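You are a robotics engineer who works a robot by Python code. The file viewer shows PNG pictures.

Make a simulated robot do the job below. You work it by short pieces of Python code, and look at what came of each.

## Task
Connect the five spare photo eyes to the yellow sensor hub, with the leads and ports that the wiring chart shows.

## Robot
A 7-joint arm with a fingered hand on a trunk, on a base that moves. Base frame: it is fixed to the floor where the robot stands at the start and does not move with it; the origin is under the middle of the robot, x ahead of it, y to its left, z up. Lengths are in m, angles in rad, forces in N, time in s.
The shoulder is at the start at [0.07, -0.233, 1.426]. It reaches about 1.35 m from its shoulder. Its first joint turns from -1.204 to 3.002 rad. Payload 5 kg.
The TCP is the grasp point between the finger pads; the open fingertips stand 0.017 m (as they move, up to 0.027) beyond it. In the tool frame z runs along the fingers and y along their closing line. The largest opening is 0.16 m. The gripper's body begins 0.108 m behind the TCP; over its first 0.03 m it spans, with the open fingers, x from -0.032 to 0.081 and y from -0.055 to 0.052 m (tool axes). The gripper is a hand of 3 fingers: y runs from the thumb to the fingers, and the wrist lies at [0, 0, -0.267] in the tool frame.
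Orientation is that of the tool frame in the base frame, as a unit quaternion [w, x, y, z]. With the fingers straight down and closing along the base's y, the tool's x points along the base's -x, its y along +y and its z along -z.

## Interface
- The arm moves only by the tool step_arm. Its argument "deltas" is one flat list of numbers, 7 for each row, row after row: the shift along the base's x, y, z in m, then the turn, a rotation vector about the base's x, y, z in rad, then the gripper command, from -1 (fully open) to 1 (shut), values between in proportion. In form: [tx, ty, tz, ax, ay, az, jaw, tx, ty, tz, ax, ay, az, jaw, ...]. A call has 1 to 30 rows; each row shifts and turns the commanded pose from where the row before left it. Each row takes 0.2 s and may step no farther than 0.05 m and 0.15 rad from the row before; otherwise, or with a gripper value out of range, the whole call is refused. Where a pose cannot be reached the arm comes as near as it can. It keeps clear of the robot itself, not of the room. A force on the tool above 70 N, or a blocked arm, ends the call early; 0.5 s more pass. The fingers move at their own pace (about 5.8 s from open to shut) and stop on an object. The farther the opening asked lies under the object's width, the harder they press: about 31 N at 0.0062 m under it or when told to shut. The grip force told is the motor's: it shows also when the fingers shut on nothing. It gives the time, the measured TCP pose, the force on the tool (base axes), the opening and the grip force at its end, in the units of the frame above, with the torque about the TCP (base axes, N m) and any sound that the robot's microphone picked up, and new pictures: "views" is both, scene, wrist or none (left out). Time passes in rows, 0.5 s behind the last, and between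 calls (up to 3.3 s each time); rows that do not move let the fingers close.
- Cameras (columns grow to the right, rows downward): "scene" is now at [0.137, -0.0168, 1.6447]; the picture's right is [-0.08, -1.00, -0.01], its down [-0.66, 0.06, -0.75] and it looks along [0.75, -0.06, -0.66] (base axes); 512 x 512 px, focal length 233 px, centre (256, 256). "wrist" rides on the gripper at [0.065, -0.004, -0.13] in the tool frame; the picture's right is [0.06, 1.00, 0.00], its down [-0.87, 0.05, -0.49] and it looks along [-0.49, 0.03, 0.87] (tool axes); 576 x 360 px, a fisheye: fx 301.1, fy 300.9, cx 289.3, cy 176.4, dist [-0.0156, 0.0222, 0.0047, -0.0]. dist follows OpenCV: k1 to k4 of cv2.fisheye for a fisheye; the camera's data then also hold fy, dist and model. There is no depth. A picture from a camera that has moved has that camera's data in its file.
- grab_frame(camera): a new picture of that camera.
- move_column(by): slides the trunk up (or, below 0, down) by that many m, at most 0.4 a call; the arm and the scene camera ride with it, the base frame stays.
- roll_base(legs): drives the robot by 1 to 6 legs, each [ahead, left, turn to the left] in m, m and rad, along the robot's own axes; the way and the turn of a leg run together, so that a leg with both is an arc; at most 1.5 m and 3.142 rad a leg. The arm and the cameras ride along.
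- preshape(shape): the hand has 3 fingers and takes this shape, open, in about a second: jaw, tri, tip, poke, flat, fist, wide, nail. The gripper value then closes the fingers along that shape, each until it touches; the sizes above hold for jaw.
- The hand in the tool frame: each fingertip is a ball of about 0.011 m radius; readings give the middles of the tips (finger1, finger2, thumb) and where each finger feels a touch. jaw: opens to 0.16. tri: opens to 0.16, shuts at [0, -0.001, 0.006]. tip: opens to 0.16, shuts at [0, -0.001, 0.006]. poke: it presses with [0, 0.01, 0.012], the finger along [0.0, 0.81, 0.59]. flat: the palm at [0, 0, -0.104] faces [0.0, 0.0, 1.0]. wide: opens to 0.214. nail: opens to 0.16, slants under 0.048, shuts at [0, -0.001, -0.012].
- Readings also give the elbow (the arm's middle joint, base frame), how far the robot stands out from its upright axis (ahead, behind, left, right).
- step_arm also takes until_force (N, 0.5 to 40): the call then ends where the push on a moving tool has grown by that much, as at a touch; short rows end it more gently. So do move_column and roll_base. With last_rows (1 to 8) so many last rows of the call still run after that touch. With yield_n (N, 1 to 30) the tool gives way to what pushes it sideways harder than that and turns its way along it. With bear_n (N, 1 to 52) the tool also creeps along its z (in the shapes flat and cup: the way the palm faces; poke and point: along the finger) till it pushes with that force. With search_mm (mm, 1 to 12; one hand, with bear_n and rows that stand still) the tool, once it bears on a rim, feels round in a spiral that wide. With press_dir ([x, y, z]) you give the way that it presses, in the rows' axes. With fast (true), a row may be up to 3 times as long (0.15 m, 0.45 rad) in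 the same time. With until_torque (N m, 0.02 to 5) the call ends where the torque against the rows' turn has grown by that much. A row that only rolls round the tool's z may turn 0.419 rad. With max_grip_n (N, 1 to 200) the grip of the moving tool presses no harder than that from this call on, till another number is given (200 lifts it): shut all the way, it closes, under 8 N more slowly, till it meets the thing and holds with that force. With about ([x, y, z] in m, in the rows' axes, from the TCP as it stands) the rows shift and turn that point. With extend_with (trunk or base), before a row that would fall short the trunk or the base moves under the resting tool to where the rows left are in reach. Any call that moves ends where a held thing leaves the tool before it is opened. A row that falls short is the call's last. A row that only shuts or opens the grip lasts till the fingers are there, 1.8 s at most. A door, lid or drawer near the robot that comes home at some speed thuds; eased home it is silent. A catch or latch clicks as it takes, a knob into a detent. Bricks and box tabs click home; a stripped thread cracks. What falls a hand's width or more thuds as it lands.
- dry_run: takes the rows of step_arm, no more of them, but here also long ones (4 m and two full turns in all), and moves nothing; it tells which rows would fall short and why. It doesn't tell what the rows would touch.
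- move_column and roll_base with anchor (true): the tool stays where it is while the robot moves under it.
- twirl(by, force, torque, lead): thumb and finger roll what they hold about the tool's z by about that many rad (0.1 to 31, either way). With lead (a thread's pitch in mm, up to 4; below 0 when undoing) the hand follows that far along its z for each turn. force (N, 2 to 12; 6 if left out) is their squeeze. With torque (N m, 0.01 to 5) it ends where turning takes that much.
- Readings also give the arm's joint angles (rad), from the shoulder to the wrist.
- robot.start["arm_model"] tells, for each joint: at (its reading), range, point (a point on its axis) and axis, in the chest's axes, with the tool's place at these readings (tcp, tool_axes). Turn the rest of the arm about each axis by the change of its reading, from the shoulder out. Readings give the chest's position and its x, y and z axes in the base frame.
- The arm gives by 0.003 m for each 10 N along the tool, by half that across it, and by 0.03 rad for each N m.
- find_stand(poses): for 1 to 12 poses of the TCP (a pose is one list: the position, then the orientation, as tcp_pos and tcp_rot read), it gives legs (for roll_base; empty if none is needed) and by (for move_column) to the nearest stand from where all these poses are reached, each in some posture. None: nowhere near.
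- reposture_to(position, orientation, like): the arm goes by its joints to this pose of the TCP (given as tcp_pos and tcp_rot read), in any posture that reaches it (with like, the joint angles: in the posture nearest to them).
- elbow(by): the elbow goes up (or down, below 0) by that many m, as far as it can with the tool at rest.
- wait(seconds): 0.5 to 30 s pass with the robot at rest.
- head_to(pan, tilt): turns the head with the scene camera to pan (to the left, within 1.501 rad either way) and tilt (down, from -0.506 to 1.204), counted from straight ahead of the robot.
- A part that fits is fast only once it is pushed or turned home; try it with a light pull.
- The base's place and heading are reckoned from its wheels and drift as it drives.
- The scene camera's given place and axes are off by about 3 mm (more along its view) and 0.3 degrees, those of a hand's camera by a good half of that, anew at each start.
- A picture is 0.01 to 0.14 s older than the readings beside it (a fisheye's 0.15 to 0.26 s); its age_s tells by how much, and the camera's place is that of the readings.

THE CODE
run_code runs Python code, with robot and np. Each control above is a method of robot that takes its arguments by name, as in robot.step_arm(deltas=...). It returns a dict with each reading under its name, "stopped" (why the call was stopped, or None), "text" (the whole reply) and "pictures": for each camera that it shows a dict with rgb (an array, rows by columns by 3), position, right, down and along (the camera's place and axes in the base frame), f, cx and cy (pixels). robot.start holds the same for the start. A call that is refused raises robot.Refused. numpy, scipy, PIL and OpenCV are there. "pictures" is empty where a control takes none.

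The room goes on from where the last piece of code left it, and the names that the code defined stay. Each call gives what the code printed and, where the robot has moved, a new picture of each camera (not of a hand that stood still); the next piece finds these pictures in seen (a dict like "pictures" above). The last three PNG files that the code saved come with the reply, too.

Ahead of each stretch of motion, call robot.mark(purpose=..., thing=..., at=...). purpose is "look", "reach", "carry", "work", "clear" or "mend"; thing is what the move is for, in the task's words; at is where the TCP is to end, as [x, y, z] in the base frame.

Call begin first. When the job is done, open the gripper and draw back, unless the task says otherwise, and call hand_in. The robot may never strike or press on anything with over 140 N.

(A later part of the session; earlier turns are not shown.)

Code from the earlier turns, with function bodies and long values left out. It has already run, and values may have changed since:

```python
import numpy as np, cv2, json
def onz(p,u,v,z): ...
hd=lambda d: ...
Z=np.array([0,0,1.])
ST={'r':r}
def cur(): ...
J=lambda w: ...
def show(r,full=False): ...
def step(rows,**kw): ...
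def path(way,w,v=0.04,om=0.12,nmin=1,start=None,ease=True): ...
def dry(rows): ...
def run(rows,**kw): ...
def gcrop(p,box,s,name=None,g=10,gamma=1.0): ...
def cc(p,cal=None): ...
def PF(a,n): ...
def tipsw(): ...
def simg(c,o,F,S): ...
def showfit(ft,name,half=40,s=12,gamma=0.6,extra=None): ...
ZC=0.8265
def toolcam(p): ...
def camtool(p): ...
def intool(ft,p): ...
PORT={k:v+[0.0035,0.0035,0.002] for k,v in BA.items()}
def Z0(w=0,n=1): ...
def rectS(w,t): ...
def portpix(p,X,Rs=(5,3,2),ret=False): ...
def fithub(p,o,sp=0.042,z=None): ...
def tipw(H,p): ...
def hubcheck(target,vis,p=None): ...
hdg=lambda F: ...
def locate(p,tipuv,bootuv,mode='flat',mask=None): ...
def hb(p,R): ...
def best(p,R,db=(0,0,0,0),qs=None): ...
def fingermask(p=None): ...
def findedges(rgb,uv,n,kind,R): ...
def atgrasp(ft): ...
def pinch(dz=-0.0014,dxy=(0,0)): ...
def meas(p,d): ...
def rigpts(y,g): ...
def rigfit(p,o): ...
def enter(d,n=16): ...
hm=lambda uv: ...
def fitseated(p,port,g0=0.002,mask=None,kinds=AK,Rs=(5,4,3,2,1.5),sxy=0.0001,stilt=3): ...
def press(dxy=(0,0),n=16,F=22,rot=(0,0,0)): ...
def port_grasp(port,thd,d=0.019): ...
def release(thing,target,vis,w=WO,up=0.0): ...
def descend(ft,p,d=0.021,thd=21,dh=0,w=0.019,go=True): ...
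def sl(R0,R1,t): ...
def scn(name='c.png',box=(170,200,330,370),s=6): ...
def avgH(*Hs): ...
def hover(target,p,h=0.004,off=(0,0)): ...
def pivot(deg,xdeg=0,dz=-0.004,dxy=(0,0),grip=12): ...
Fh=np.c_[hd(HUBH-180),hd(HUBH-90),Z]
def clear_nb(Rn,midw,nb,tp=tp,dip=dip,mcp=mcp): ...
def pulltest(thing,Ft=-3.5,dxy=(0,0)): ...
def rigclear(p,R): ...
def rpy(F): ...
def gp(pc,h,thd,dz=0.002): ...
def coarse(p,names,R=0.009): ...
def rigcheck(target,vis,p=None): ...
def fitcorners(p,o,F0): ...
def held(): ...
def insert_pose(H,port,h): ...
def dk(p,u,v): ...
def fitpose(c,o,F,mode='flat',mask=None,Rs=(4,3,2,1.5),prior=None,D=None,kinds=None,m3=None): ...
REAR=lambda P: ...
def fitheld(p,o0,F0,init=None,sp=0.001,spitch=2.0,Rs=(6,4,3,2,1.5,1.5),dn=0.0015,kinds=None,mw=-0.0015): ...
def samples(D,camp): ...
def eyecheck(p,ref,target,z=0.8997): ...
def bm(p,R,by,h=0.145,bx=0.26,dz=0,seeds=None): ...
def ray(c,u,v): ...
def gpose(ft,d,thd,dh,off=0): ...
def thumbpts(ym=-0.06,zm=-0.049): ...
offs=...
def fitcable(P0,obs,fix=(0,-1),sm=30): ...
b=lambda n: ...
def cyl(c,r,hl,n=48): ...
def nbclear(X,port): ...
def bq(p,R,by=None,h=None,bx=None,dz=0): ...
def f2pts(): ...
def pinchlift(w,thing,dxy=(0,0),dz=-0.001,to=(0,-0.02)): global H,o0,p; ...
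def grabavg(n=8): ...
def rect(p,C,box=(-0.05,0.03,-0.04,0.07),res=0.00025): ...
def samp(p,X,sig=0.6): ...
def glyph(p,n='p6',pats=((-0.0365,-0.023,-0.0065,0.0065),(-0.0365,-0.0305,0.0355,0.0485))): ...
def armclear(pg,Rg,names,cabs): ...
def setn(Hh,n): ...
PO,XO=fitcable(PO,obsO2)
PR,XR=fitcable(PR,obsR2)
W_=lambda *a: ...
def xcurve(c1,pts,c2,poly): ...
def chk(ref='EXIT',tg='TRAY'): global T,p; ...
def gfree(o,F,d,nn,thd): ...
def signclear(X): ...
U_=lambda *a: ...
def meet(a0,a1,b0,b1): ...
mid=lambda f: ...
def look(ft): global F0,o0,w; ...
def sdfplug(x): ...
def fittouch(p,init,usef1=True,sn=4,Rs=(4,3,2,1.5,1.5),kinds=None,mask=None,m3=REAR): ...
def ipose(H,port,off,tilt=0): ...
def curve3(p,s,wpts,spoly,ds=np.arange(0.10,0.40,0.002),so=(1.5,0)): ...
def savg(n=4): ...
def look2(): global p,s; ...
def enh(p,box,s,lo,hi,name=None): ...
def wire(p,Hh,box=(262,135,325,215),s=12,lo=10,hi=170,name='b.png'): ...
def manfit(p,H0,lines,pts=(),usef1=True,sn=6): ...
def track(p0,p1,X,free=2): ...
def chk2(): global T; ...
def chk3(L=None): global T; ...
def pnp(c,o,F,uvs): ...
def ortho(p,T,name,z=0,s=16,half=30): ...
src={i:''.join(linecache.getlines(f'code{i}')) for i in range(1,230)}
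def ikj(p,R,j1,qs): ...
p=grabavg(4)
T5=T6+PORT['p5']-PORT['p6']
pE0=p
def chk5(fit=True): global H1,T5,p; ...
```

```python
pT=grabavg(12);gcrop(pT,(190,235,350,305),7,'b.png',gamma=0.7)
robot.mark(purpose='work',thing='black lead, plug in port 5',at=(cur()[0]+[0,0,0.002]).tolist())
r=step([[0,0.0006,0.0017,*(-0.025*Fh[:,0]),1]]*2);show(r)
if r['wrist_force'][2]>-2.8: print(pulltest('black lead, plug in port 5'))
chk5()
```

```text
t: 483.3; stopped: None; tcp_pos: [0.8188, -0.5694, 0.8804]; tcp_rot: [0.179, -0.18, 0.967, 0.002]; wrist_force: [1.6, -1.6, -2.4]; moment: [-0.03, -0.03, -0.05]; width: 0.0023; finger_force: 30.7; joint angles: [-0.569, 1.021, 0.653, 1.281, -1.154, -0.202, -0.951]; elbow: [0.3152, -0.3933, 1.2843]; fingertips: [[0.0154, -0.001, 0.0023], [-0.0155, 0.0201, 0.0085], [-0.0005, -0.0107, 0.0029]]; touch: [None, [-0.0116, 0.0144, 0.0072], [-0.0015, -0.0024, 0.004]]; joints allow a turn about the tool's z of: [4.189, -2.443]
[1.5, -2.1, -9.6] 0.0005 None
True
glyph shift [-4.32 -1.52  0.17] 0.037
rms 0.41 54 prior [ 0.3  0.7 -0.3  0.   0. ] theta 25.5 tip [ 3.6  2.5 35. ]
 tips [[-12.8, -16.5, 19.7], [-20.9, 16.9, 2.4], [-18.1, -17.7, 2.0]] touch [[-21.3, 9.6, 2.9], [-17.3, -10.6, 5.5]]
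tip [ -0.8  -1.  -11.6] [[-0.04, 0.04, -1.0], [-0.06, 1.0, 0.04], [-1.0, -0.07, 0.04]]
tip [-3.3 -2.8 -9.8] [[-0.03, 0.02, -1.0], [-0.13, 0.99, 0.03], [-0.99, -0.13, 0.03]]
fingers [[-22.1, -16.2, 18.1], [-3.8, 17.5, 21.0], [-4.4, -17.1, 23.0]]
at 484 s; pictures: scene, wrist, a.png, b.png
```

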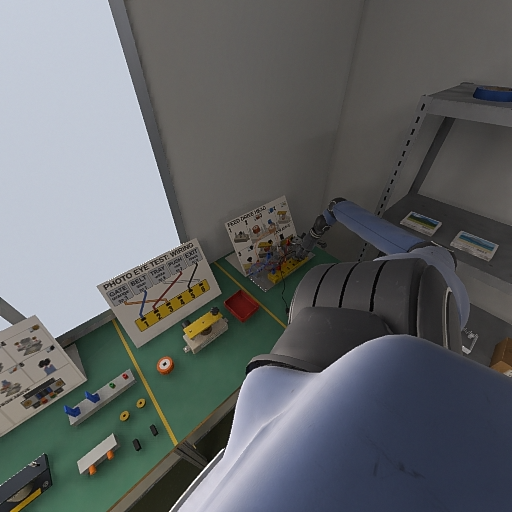

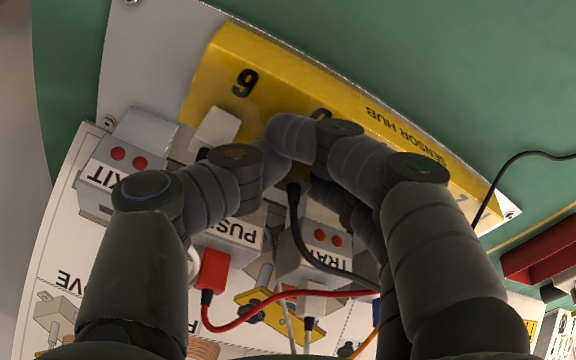

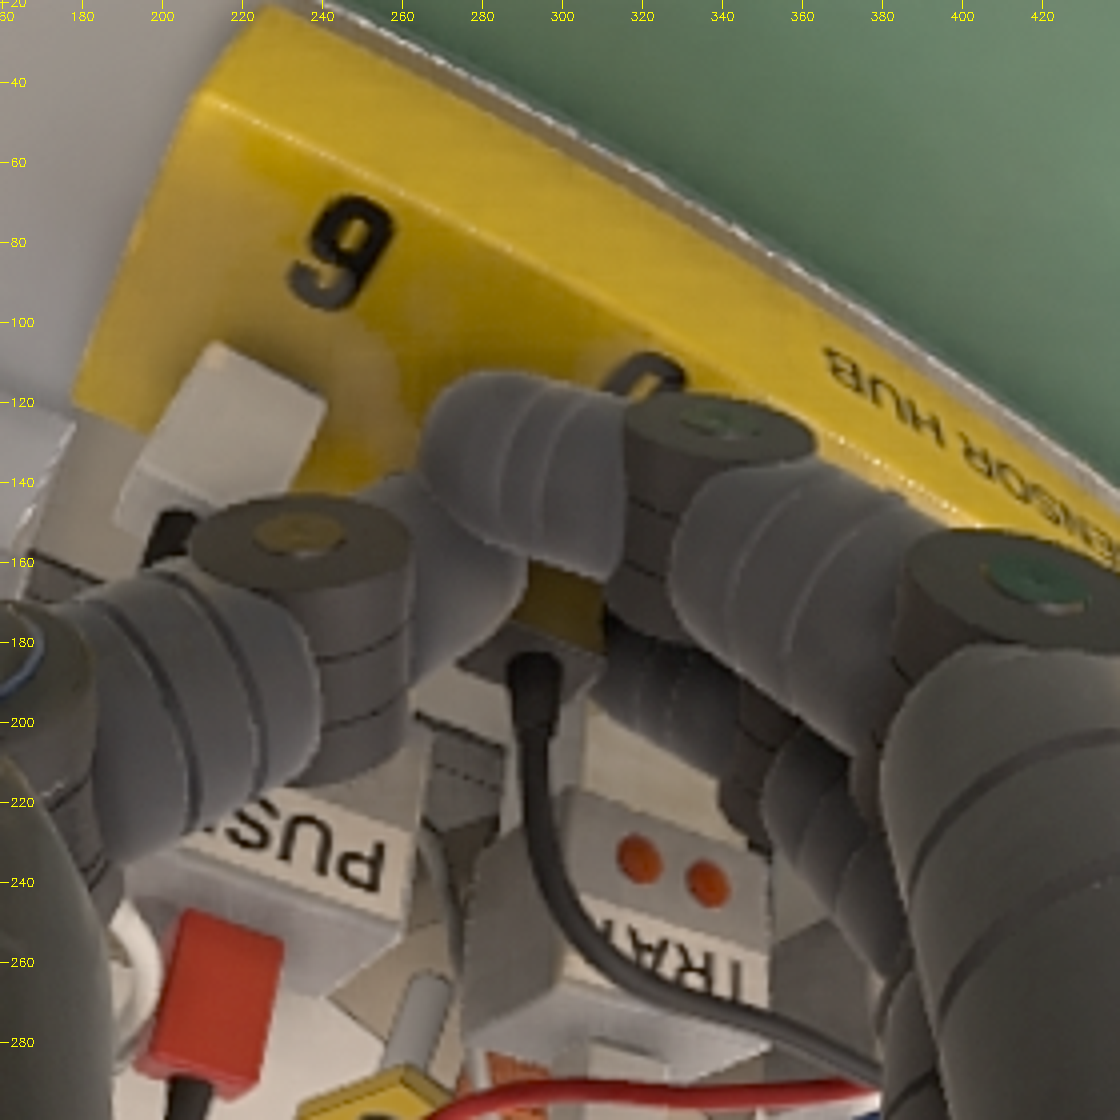

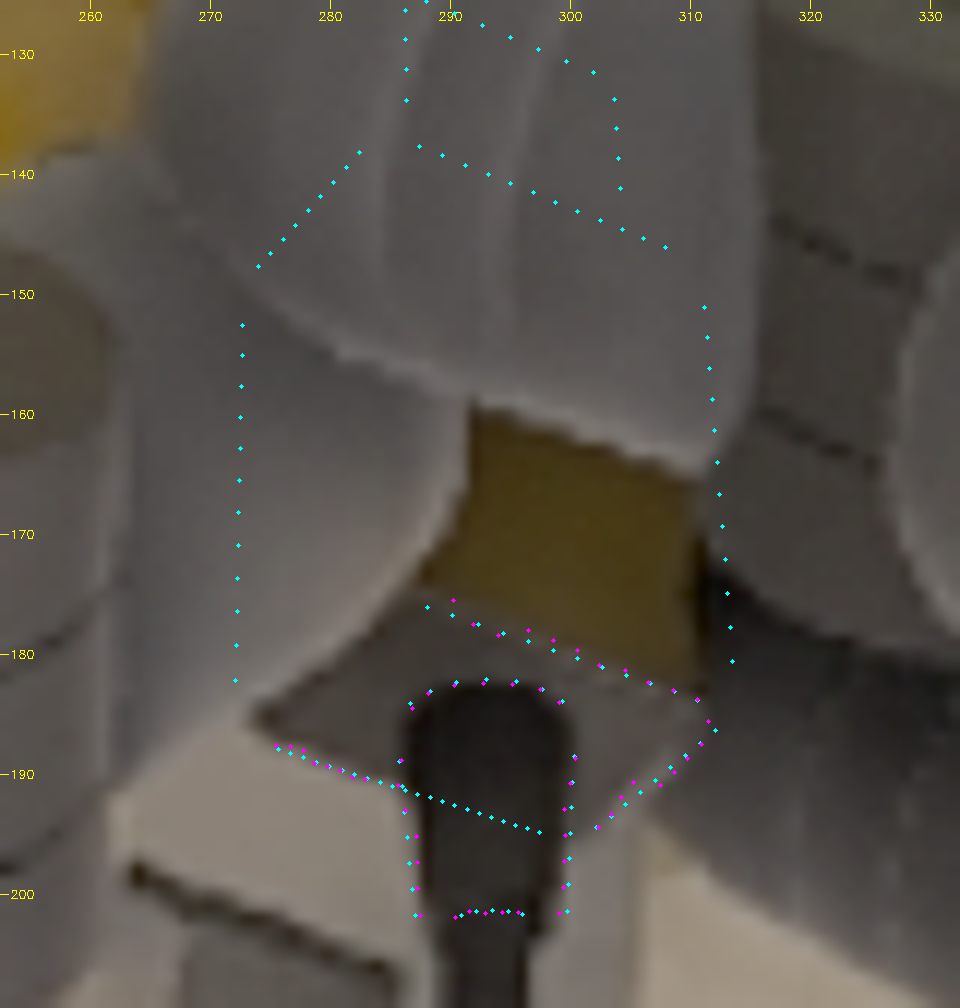

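```python
robot.mark(purpose='clear',thing='black lead, plug in port 5',at=(cur()[0]+[-0.05,0.003,0.045]).tolist())
j=J(0.016);j2=J(0.022)
r=step([[0.0005,0,-0.003,0,0,0,1],[0,0.0015,0,0,0,0,j]]);show(r)
r=step([[-0.004,0.0005,0.003,0,0,0,j],[-0.01,0.001,0.007,0,0,0,j],[-0.015,0.001,0.012,0,0,0,j],[-0.015,0.001,0.013,0,0,0,j2],[-0.008,0,0.008,0,0,0,j2],[0,0,0,0,0,0,j2]]);show(r)
p=grabavg(6);pH2=p;gcrop(p,(0,0,576,360),2,'a.png',g=50,gamma=0.7);s=savg();gcrop(s,(220,200,340,340),7,'c.png',g=20,gamma=0.7)
gcrop(pT,(190,235,350,305),7,'b.png',gamma=0.7);
```

```text
t: 484.7; stopped: None; tcp_pos: [0.8196, -0.5642, 0.8816]; tcp_rot: [0.18, -0.18, 0.967, -0.003]; wrist_force: [-1.6, 3.1, 0.9]; moment: [-0.03, 0.03, -0.05]; width: 0.0136; finger_force: 0.1; joint angles: [-0.574, 1.016, 0.658, 1.297, -1.147, -0.213, -0.944]; elbow: [0.3133, -0.3895, 1.2876]; fingertips: [[0.0148, 0.0151, 0.0044], [-0.0156, 0.0193, 0.0078], [-0.0003, -0.0176, 0.0043]]; touch: [[0.0214, 0.0127, 0.018], [-0.0113, 0.0104, 0.0046], [0.0036, -0.0273, -0.0018]]; joints allow a turn about the tool's z of: [4.189, -2.443]
t: 486.8; stopped: None; tcp_pos: [0.7683, -0.5624, 0.9229]; tcp_rot: [0.179, -0.18, 0.967, -0.001]; wrist_force: [-0.8, 0.9, 0.1]; moment: [0.0, 0.02, 0.04]; width: 0.0207; finger_force: 0.1; joint angles: [-0.73, 0.969, 0.848, 1.424, -1.222, -0.215, -0.909]; elbow: [0.2621, -0.387, 1.2943]; fingertips: [[0.0148, 0.0226, 0.0066], [-0.0147, 0.0212, 0.0071], [0.0, -0.0226, 0.0047]]; joints allow a turn about the tool's z of: [4.014, -2.269]
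at 487 s; pictures: scene, wrist, a.png, c.png, b.png
```

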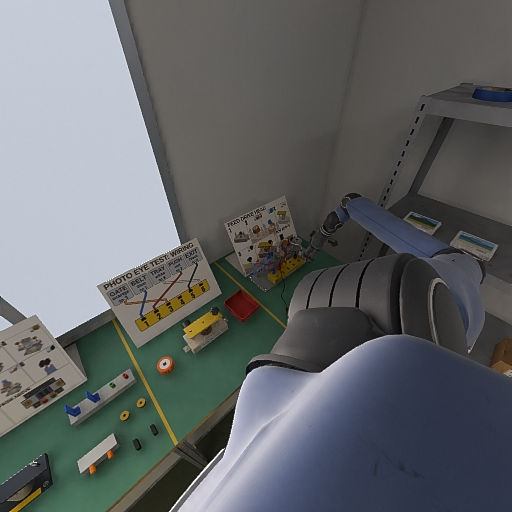

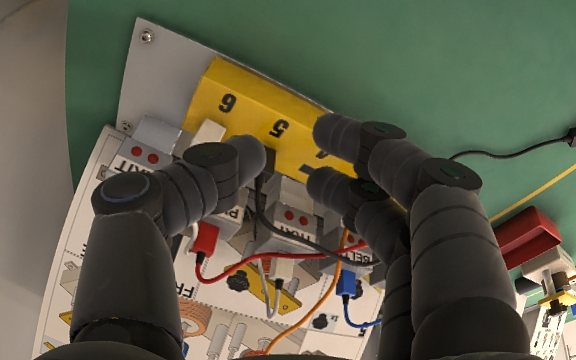

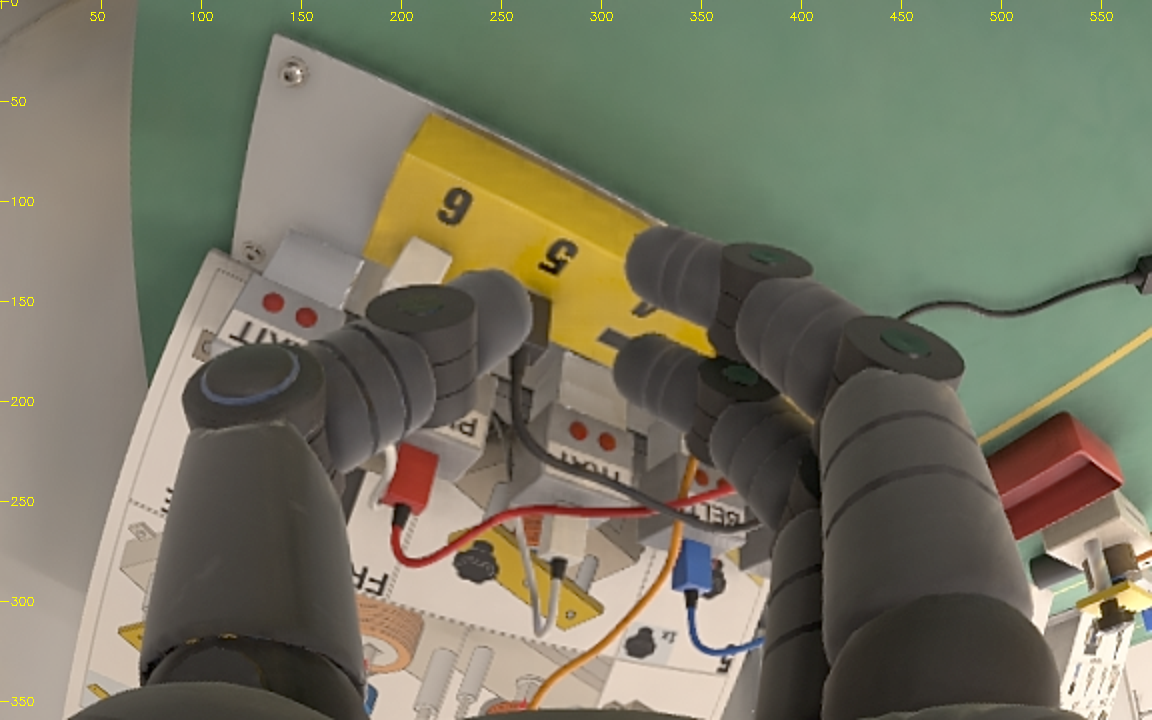

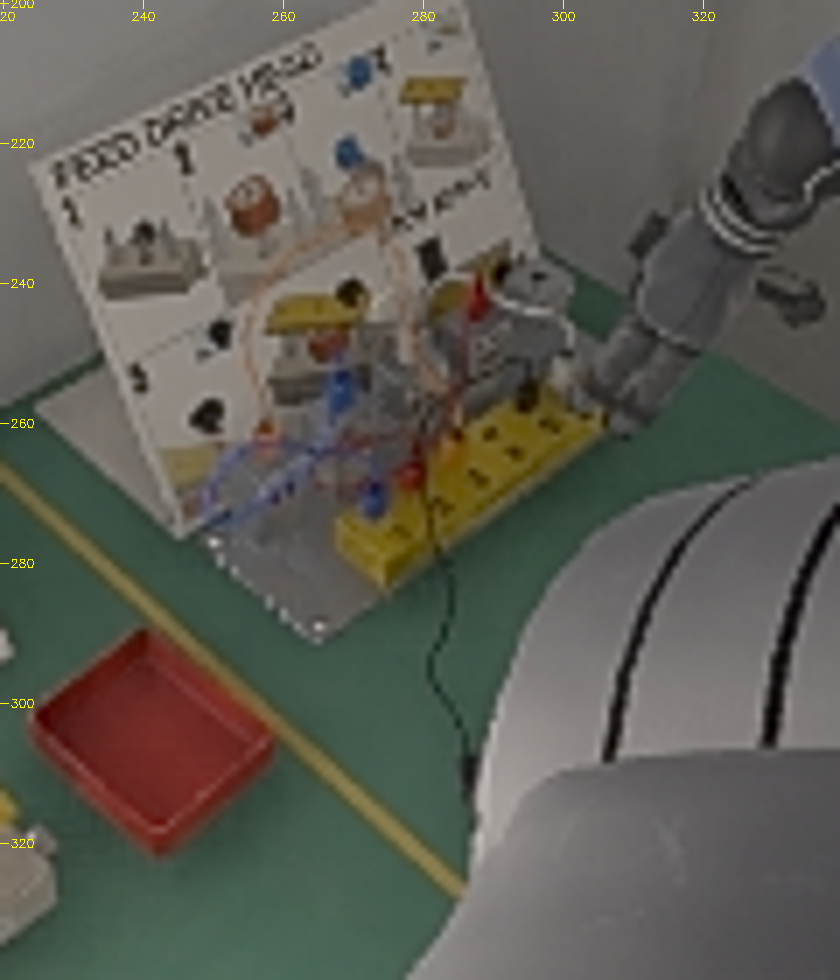

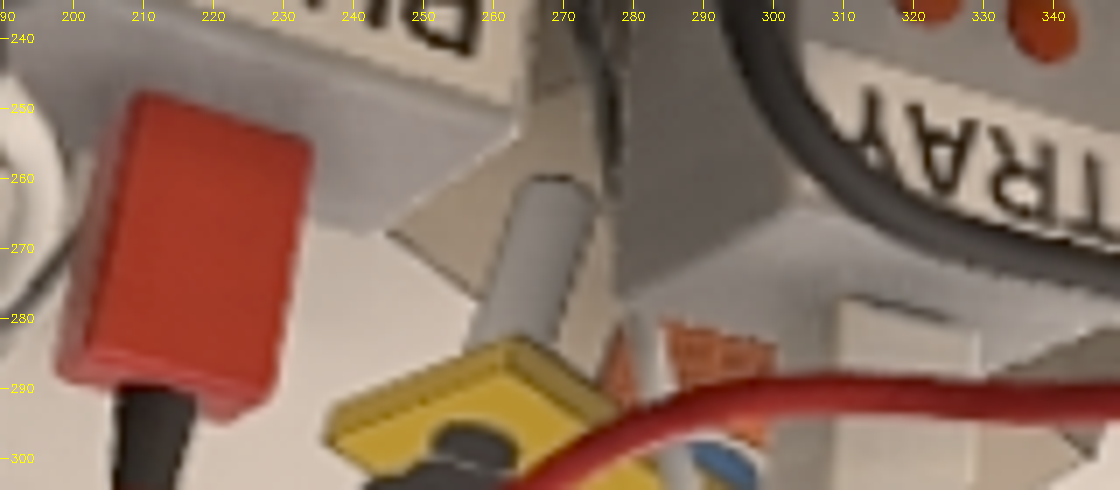

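```python
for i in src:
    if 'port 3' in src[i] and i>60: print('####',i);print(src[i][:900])
T6=glyph(p,pats=((-0.0365,-0.023,-0.0065,0.0065),(-0.0365,-0.0305,0.0355,0.0485)));dS=T6-PORT['p6']
for k in PORT: PORT[k]=PORT[k]+dS
for n in ('p5','p6','PUSH','TRAY','BELT'): print(n,end=' ');f=fitseated(p,PORT[n],0,mask=fingermask(),Rs=(3,2,1.5))
```

```text
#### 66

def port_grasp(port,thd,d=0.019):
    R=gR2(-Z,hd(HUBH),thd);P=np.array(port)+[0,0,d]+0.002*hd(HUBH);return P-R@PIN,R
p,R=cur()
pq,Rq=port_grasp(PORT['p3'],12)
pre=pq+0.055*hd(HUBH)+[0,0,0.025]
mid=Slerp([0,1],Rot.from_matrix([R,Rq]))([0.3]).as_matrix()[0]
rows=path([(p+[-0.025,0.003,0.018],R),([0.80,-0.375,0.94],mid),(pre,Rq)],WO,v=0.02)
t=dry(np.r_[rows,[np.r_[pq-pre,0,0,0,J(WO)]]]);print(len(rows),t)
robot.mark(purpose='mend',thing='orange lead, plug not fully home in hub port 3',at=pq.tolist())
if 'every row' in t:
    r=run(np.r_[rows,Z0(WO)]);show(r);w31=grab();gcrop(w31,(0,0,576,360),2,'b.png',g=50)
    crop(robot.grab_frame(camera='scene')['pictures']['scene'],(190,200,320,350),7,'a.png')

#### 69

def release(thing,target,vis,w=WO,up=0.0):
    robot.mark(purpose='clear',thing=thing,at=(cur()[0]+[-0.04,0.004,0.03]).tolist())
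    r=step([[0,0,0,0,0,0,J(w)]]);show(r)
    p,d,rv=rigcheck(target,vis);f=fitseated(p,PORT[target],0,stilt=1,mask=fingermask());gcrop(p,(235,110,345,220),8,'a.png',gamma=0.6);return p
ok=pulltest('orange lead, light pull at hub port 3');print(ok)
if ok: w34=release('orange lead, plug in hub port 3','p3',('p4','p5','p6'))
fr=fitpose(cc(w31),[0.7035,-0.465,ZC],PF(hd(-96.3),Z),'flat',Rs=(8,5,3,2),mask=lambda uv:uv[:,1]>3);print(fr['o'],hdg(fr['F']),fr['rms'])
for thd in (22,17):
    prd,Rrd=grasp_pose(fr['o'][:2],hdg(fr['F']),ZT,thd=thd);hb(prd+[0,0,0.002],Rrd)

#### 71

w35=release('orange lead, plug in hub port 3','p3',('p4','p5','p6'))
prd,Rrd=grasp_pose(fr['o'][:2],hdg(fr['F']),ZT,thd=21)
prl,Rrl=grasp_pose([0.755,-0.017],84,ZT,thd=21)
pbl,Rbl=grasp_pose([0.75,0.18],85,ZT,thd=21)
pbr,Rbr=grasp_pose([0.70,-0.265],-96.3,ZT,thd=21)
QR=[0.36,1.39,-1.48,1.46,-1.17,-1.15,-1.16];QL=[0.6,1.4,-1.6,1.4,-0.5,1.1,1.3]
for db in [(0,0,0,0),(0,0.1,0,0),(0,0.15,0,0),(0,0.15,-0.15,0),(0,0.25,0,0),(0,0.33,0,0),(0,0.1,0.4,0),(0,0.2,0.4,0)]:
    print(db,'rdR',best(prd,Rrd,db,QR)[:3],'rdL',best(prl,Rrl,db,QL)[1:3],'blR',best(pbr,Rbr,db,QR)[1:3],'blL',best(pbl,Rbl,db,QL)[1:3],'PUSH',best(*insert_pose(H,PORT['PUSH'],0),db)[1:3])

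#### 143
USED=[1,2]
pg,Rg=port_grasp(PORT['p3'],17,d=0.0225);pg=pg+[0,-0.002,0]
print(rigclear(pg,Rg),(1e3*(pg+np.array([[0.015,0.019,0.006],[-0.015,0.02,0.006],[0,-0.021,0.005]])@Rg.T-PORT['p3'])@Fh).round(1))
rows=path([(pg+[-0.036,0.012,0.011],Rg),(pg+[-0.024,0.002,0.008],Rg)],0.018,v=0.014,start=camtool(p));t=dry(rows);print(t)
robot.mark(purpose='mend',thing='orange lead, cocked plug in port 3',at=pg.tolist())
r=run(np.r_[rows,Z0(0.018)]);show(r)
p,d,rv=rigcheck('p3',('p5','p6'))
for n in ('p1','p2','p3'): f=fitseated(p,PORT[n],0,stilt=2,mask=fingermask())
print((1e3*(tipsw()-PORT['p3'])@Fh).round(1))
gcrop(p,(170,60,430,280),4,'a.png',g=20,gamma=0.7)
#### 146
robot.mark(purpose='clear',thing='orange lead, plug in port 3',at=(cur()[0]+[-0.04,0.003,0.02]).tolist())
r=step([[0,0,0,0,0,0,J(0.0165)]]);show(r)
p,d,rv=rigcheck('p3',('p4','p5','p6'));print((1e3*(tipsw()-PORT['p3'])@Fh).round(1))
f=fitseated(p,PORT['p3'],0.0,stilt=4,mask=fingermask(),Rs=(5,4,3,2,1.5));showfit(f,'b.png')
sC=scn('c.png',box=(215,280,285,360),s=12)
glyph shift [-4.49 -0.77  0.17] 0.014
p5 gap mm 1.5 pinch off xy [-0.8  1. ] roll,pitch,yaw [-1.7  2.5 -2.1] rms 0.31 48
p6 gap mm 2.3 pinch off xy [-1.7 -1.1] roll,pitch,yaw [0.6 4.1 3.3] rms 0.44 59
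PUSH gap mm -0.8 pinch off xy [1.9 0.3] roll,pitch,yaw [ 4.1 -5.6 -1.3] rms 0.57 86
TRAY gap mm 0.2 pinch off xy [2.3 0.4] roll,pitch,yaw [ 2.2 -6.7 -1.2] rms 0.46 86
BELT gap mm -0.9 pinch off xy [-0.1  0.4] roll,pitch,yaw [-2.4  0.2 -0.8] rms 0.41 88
at 487 s; pictures: none, as the robot has not moved
```

```python
p=grabavg(12);T6=glyph(p);ortho(p,T6,'a.png',half=30,s=14)
T6b=glyph(pE0);ortho(pE0,T6b,'b.png',half=30,s=14);print(cc(p)['position']-T6,cc(pE0)['position']-T6b)
gcrop(p,(175,95,295,195),9,'c.png',gamma=0.7)
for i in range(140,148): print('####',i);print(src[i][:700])
```

```text
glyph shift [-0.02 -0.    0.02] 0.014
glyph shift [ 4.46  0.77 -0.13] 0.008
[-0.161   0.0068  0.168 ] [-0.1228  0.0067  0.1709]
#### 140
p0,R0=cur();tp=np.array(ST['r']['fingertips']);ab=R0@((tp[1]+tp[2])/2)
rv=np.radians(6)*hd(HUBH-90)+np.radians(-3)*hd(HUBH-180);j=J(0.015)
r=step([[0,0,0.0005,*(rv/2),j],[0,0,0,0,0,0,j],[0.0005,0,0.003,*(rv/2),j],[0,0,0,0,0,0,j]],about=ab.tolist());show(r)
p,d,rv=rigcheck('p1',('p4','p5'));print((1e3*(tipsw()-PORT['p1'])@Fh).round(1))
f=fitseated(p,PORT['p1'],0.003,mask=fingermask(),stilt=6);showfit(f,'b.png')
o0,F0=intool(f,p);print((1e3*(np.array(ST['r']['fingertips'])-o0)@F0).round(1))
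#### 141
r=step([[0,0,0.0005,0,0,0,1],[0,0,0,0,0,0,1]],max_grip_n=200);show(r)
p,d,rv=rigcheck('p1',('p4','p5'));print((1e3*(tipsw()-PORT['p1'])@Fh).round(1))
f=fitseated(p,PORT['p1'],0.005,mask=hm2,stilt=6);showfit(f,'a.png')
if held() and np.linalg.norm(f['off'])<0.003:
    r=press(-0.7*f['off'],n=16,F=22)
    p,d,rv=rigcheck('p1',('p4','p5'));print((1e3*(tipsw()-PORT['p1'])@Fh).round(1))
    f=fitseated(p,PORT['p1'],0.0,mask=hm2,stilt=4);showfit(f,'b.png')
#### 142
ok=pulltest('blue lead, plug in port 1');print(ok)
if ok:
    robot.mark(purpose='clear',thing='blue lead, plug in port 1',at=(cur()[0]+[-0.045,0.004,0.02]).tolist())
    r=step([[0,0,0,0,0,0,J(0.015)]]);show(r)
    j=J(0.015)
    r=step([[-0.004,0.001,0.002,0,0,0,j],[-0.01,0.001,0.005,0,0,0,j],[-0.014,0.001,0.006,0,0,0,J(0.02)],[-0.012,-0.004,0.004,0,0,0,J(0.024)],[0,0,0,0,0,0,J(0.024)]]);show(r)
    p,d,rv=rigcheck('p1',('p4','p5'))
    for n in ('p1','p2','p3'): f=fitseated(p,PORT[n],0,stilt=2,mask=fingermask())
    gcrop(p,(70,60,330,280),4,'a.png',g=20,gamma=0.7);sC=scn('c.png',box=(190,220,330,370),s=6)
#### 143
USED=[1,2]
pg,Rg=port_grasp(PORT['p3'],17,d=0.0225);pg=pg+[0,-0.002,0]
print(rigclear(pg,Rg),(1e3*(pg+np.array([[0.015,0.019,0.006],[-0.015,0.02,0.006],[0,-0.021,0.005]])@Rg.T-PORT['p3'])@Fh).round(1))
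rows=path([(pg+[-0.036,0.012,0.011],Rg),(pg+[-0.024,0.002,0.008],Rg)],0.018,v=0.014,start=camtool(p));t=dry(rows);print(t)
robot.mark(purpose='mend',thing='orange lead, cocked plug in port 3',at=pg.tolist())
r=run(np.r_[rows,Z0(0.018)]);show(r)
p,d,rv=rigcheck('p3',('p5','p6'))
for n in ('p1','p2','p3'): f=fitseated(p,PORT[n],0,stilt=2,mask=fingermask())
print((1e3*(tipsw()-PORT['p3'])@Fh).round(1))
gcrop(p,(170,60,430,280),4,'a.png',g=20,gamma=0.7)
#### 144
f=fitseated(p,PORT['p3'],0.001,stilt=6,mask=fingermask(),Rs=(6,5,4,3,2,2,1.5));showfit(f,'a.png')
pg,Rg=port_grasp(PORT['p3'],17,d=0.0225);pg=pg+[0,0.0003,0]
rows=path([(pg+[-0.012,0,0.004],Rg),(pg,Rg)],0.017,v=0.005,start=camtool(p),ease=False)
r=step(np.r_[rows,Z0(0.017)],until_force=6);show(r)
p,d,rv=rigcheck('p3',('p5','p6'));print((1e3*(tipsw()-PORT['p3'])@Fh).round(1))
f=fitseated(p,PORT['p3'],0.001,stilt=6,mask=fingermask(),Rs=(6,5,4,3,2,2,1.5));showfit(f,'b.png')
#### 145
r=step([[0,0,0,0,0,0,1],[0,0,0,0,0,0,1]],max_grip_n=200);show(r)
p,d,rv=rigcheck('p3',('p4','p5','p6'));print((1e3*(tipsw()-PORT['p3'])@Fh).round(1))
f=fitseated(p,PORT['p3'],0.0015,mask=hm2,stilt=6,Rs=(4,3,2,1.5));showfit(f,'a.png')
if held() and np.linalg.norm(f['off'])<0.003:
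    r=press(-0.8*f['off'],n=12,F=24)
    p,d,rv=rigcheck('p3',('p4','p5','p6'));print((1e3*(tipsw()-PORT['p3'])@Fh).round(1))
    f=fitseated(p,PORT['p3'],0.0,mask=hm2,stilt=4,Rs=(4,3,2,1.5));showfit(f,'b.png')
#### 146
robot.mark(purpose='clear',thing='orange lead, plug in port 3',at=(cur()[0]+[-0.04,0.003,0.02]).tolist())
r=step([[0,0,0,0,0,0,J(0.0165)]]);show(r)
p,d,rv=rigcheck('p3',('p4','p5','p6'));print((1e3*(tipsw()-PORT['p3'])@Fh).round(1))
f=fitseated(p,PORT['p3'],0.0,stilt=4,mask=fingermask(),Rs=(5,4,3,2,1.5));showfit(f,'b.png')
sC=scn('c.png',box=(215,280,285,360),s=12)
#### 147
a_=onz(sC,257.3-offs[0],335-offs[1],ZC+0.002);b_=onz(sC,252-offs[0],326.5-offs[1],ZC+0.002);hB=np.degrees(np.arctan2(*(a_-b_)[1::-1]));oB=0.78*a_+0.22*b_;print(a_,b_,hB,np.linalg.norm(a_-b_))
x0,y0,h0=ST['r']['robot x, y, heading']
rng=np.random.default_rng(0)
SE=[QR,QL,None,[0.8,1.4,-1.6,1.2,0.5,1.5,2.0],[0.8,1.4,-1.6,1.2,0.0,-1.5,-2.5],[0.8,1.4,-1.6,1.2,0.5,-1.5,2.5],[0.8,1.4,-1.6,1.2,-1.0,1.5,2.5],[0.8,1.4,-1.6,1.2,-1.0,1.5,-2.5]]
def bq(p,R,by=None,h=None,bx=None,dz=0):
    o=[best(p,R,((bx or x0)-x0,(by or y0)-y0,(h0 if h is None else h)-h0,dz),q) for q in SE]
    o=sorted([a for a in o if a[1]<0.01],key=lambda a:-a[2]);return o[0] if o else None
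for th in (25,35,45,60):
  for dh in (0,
at 487 s; pictures: a.png, b.png, c.png
```

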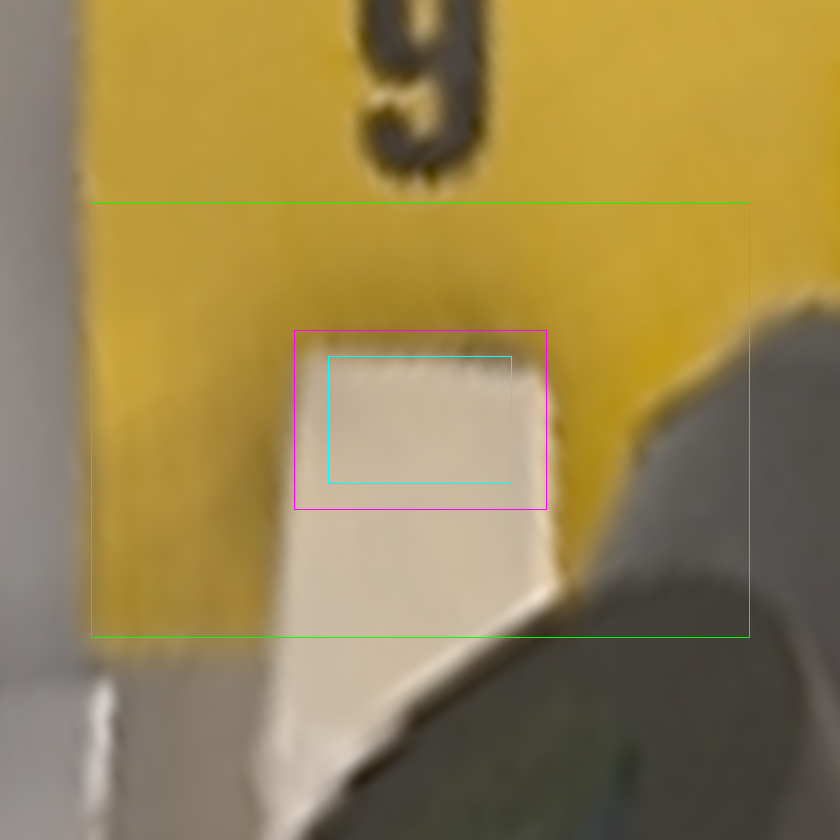

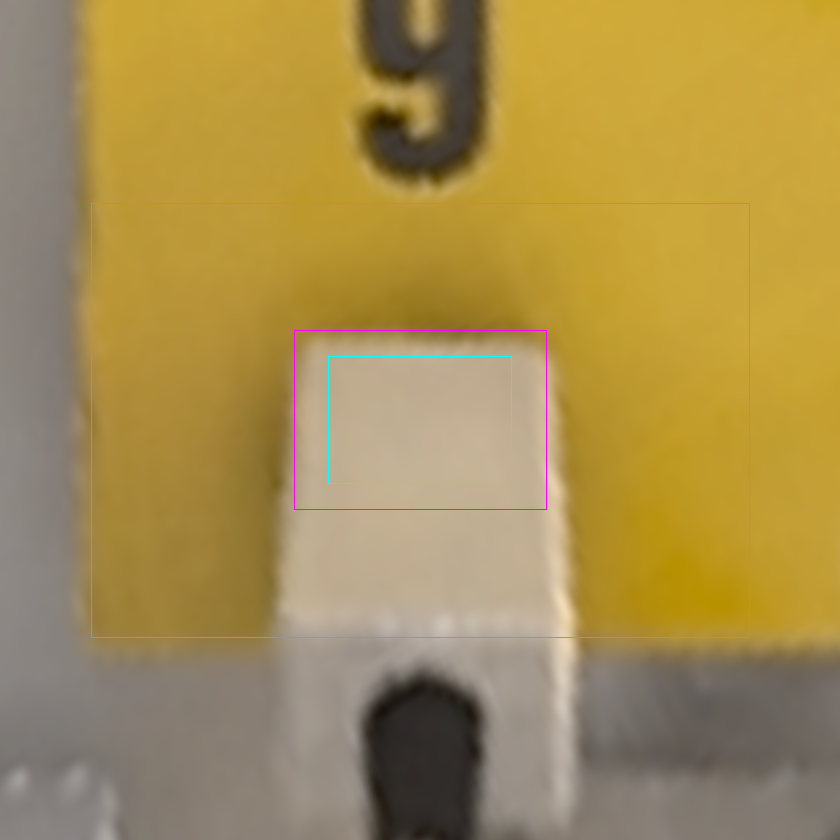

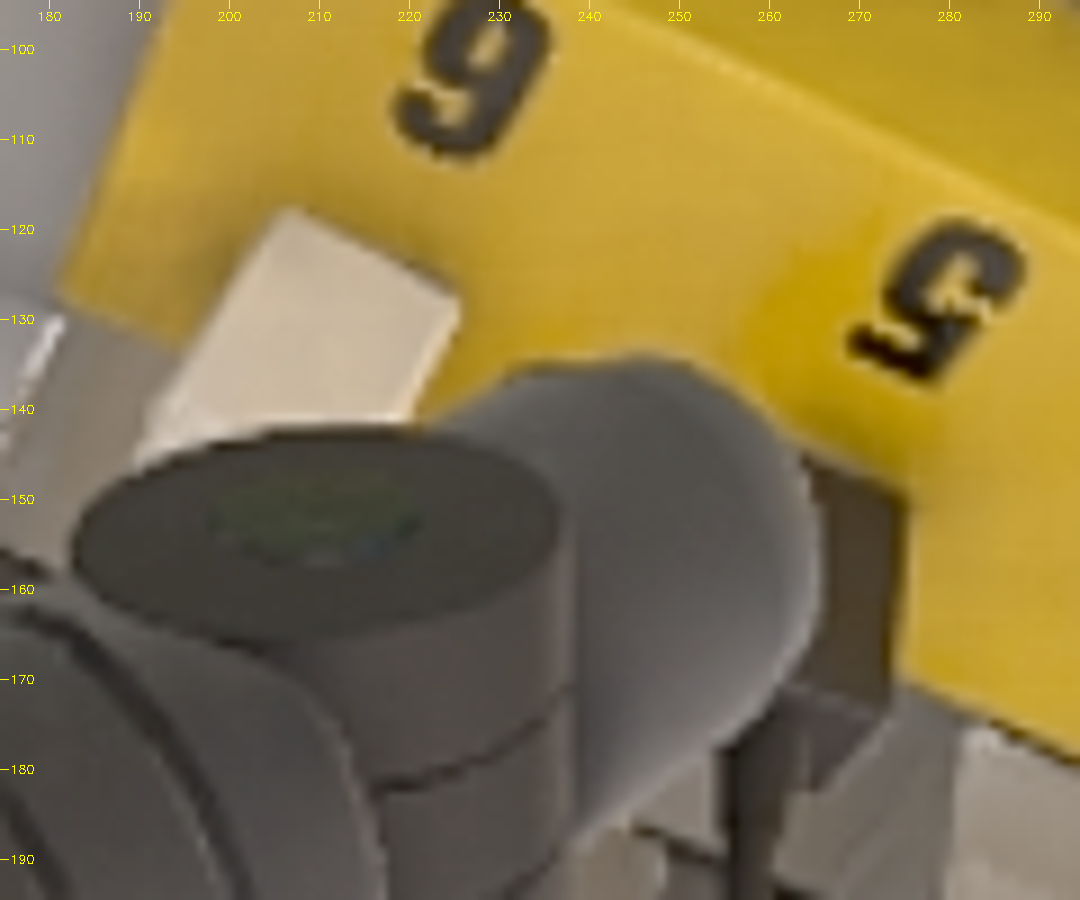

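```python
gcrop(p,(526,110,576,160),16,'a.png',gamma=0.7);c=cc(p)
print([onz(c,u,v,ZC).round(4) for u,v in ((562,137.5),(570,136),(540,145),(505,156),(470,151))])
print([onz(s,u-offs[0],v-offs[1],ZC).round(4) for u,v in ((286.3,306.5),(286.7,313))])
x0,y0,h0=ST['r']['robot x, y, heading'];USED=[1,2,3,5,6]
b_=onz(c,562,137.5,ZC);ft=dict(o=b_+0.036*hd(126),F=PF(hd(126),Z))
for th in (21,24,27):
  for dh in (0,-8,-15):
    pg,Rg=gpose(ft,0.019,th,dh);rc=rigclear(pg,Rg);k=min(rc,key=rc.get)
    print(th,dh,k,rc[k],armclear(pg,Rg,('p1','p2','p3','p5','p6','BELT','PUSH'),(XR,XO)),bq(pg,Rg)[0])
```

```text
[array([ 0.6836, -0.2999,  0.8265]), array([ 0.6757, -0.2921,  0.8265]), array([ 0.7068, -0.3157,  0.8265]), array([ 0.7415, -0.3405,  0.8265]), array([ 0.7594, -0.3821,  0.8265])]
[array([ 0.6838, -0.2924,  0.8265]), array([ 0.6616, -0.2653,  0.8265])]
21 0 wrist -4 (0.2, array([81., 12., 21., 37.]), [np.float64(-6.0), np.float64(-5.0)]) [ 0.83  1.14 -2.36  0.87  1.22  1.74  2.43]
21 -8 wrist 18 (0.24, array([104.,  28.,  37.,  55.]), [np.float64(24.0), np.float64(19.0)]) [ 0.8   1.18 -2.32  0.92  1.14  1.65  2.39]
21 -15 wrist 34 (0.27, array([133.,  47.,  59.,  74.]), [np.float64(57.0), np.float64(50.0)]) [ 0.78  1.23 -2.29  0.98  1.04  1.56  2.33]
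24 0 wrist 7 (0.07, array([83., 23., 30., 41.]), [np.float64(-6.0), np.float64(4.0)]) [ 0.88  1.12 -2.49  0.86  1.4   1.66  2.56]
24 -8 wrist 27 (0.13, array([75., 46., 51., 58.]), [np.float64(21.0), np.float64(34.0)]) [ 1.1   1.14 -2.44  1.02 -1.04  1.48  0.42]
24 -15 wrist 44 (0.35, array([88., 57., 64., 76.]), [np.float64(37.0), np.float64(53.0)]) [ 0.98  1.22 -2.21  1.05 -1.    1.44  0.54]
27 0 wrist 20 (0.08, array([51., 31., 34., 46.]), [np.float64(-7.0), np.float64(9.0)]) [ 1.16  1.09 -2.48  1.02 -1.17  1.38  0.26]
27 -8 wrist 36 (0.27, array([84., 53., 56., 62.]), [np.float64(32.0), np.float64(40.0)]) [ 1.07  1.19 -2.3   1.05 -1.12  1.36  0.4 ]
27 -15 palmB 55 (0.41, array([105.,  69.,  71.,  79.]), [np.float64(52.0), np.float64(61.0)]) [ 0.93  1.27 -2.07  1.09 -1.05  1.32  0.55]
at 487 s; pictures: a.png
```

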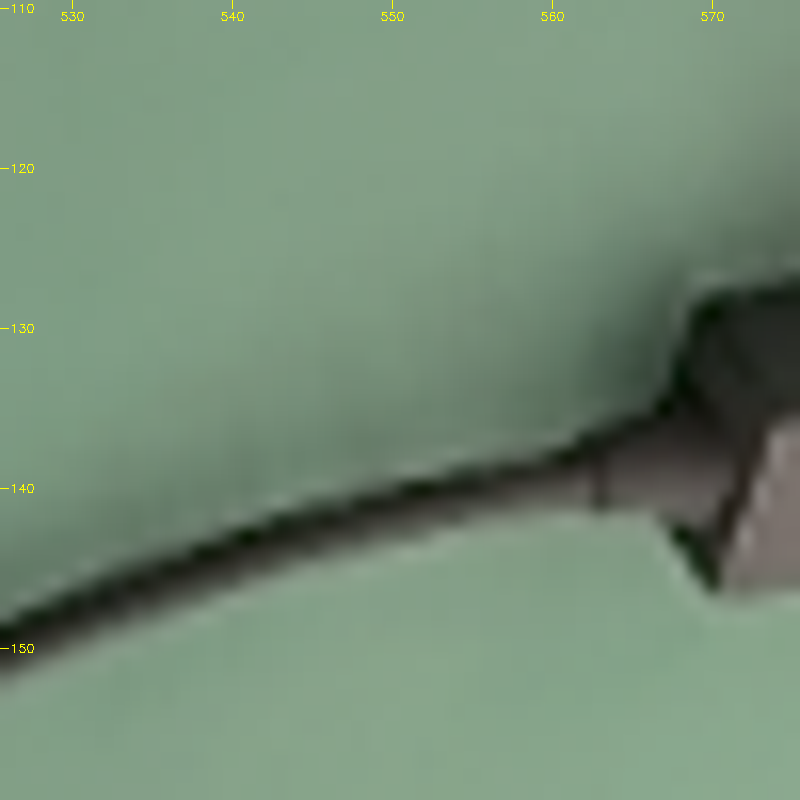

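```python
b_=onz(c,563,139,ZC);ft=dict(o=b_+0.036*hd(128),F=PF(hd(128),Z))
p0,R0=cur();pg,Rg=gpose(ft,0.019,23,-14)
way=[(np.array([0.715,-0.50,0.945]),sl(R0,Rg,0.25)),(np.array([0.68,-0.37,0.93]),sl(R0,Rg,0.7)),(pg+[0,0,0.042],Rg)]
rows=path(way,0.023,v=0.022,om=0.09);t=dry(rows);print(len(rows),t)
print(dry(path(way+[(pg,Rg)],0.023)))
qs=None
for a,B in way+[(pg,Rg)]:
    bb=best(a,B,qs=qs);qs=bb[0];print(bb)
```

```text
21 every row is in reach
fingertips at the last pose, as now bent (base frame): [[0.679, -0.267, 0.901], [0.693, -0.273, 0.875], [0.651, -0.293, 0.873]]
every row is in reach
fingertips at the last pose, as now bent (base frame): [[0.679, -0.267, 0.859], [0.693, -0.273, 0.833], [0.651, -0.293, 0.832]]
(array([-0.98,  1.2 ,  0.8 ,  1.44, -1.36,  0.05, -0.4 ]), 0.0, 0.11, array([ 0.31, -0.44,  1.41]))
(array([-0.98,  1.84, -0.21,  1.41, -0.62,  1.06,  0.55]), 0.0, 0.18, array([ 0.58, -0.41,  1.58]))
(array([-1.15,  1.78, -0.12,  1.47, -0.23,  1.19,  1.22]), 0.243, 0.0, array([ 0.56, -0.42,  1.54]))
(array([-1.15,  1.73, -0.09,  1.49, -0.26,  1.07,  1.2 ]), 0.357, 0.0, array([ 0.54, -0.42,  1.53]))
at 487 s; pictures: scene, wrist
```

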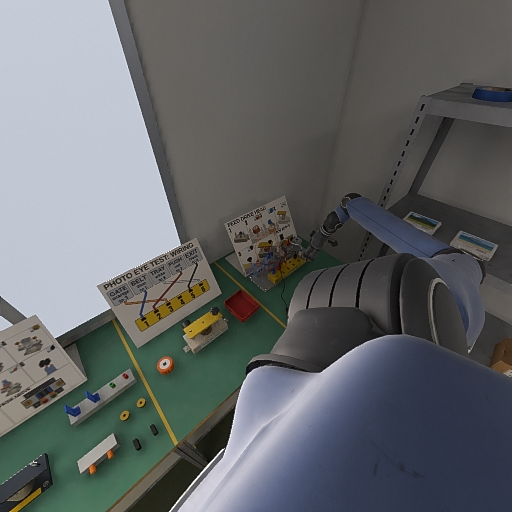

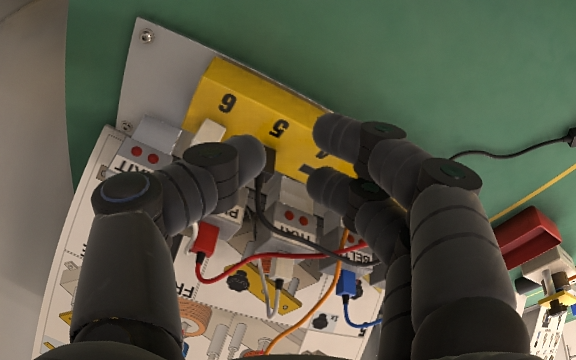

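```python
robot.mark(purpose='reach',thing='black lead, plug for the EXIT eye',at=pg.tolist())
r=step(rows[:5]);show(r);pV=grabavg(8)
t=dry(rows[5:]);print(t)
if 'every row' in t:
    r=run(np.r_[rows[5:],Z0(0.023)]);show(r)
    p=grabavg(4);gcrop(p,(200,100,400,280),5,'a.png',g=20,gamma=0.8);s=savg();gcrop(s,(220,200,340,340),7,'c.png',g=20,gamma=0.7)
gcrop(pV,(0,0,576,360),2,'b.png',g=50,gamma=0.7);
```

```text
t: 488.2; stopped: None; tcp_pos: [0.7185, -0.5102, 0.9452]; tcp_rot: [0.051, -0.068, 0.992, 0.096]; wrist_force: [-0.6, -0.4, 1.0]; moment: [0.01, 0.01, 0.03]; width: 0.0219; finger_force: 0.1; joint angles: [-0.922, 1.138, 0.822, 1.459, -1.372, -0.026, -0.459]; elbow: [0.2921, -0.4254, 1.3846]; fingertips: [[0.0148, 0.0226, 0.0066], [-0.0154, 0.0215, 0.0067], [-0.0001, -0.0245, 0.0045]]; joints allow a turn about the tool's z of: [3.491, -2.618]
every row is in reach
fingertips at the last pose, as now bent (base frame): [[0.679, -0.267, 0.901], [0.694, -0.272, 0.875], [0.65, -0.293, 0.873]]
t: 493.8; stopped: None; tcp_pos: [0.6736, -0.2883, 0.8826]; tcp_rot: [-0.396, 0.323, 0.764, 0.393]; wrist_force: [-0.7, 0.1, 0.2]; moment: [-0.01, -0.01, -0.01]; width: 0.0219; finger_force: 0.1; joint angles: [1.038, 1.187, -2.248, 1.007, -1.447, 1.442, 0.108]; elbow: [0.6328, -0.3642, 1.3922]; fingertips: [[0.0148, 0.0226, 0.0066], [-0.0154, 0.0215, 0.0067], [-0.0001, -0.0245, 0.0045]]; joints allow a turn about the tool's z of: [2.967, -3.665]
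at 494 s; pictures: scene, wrist, a.png, c.png, b.png
```

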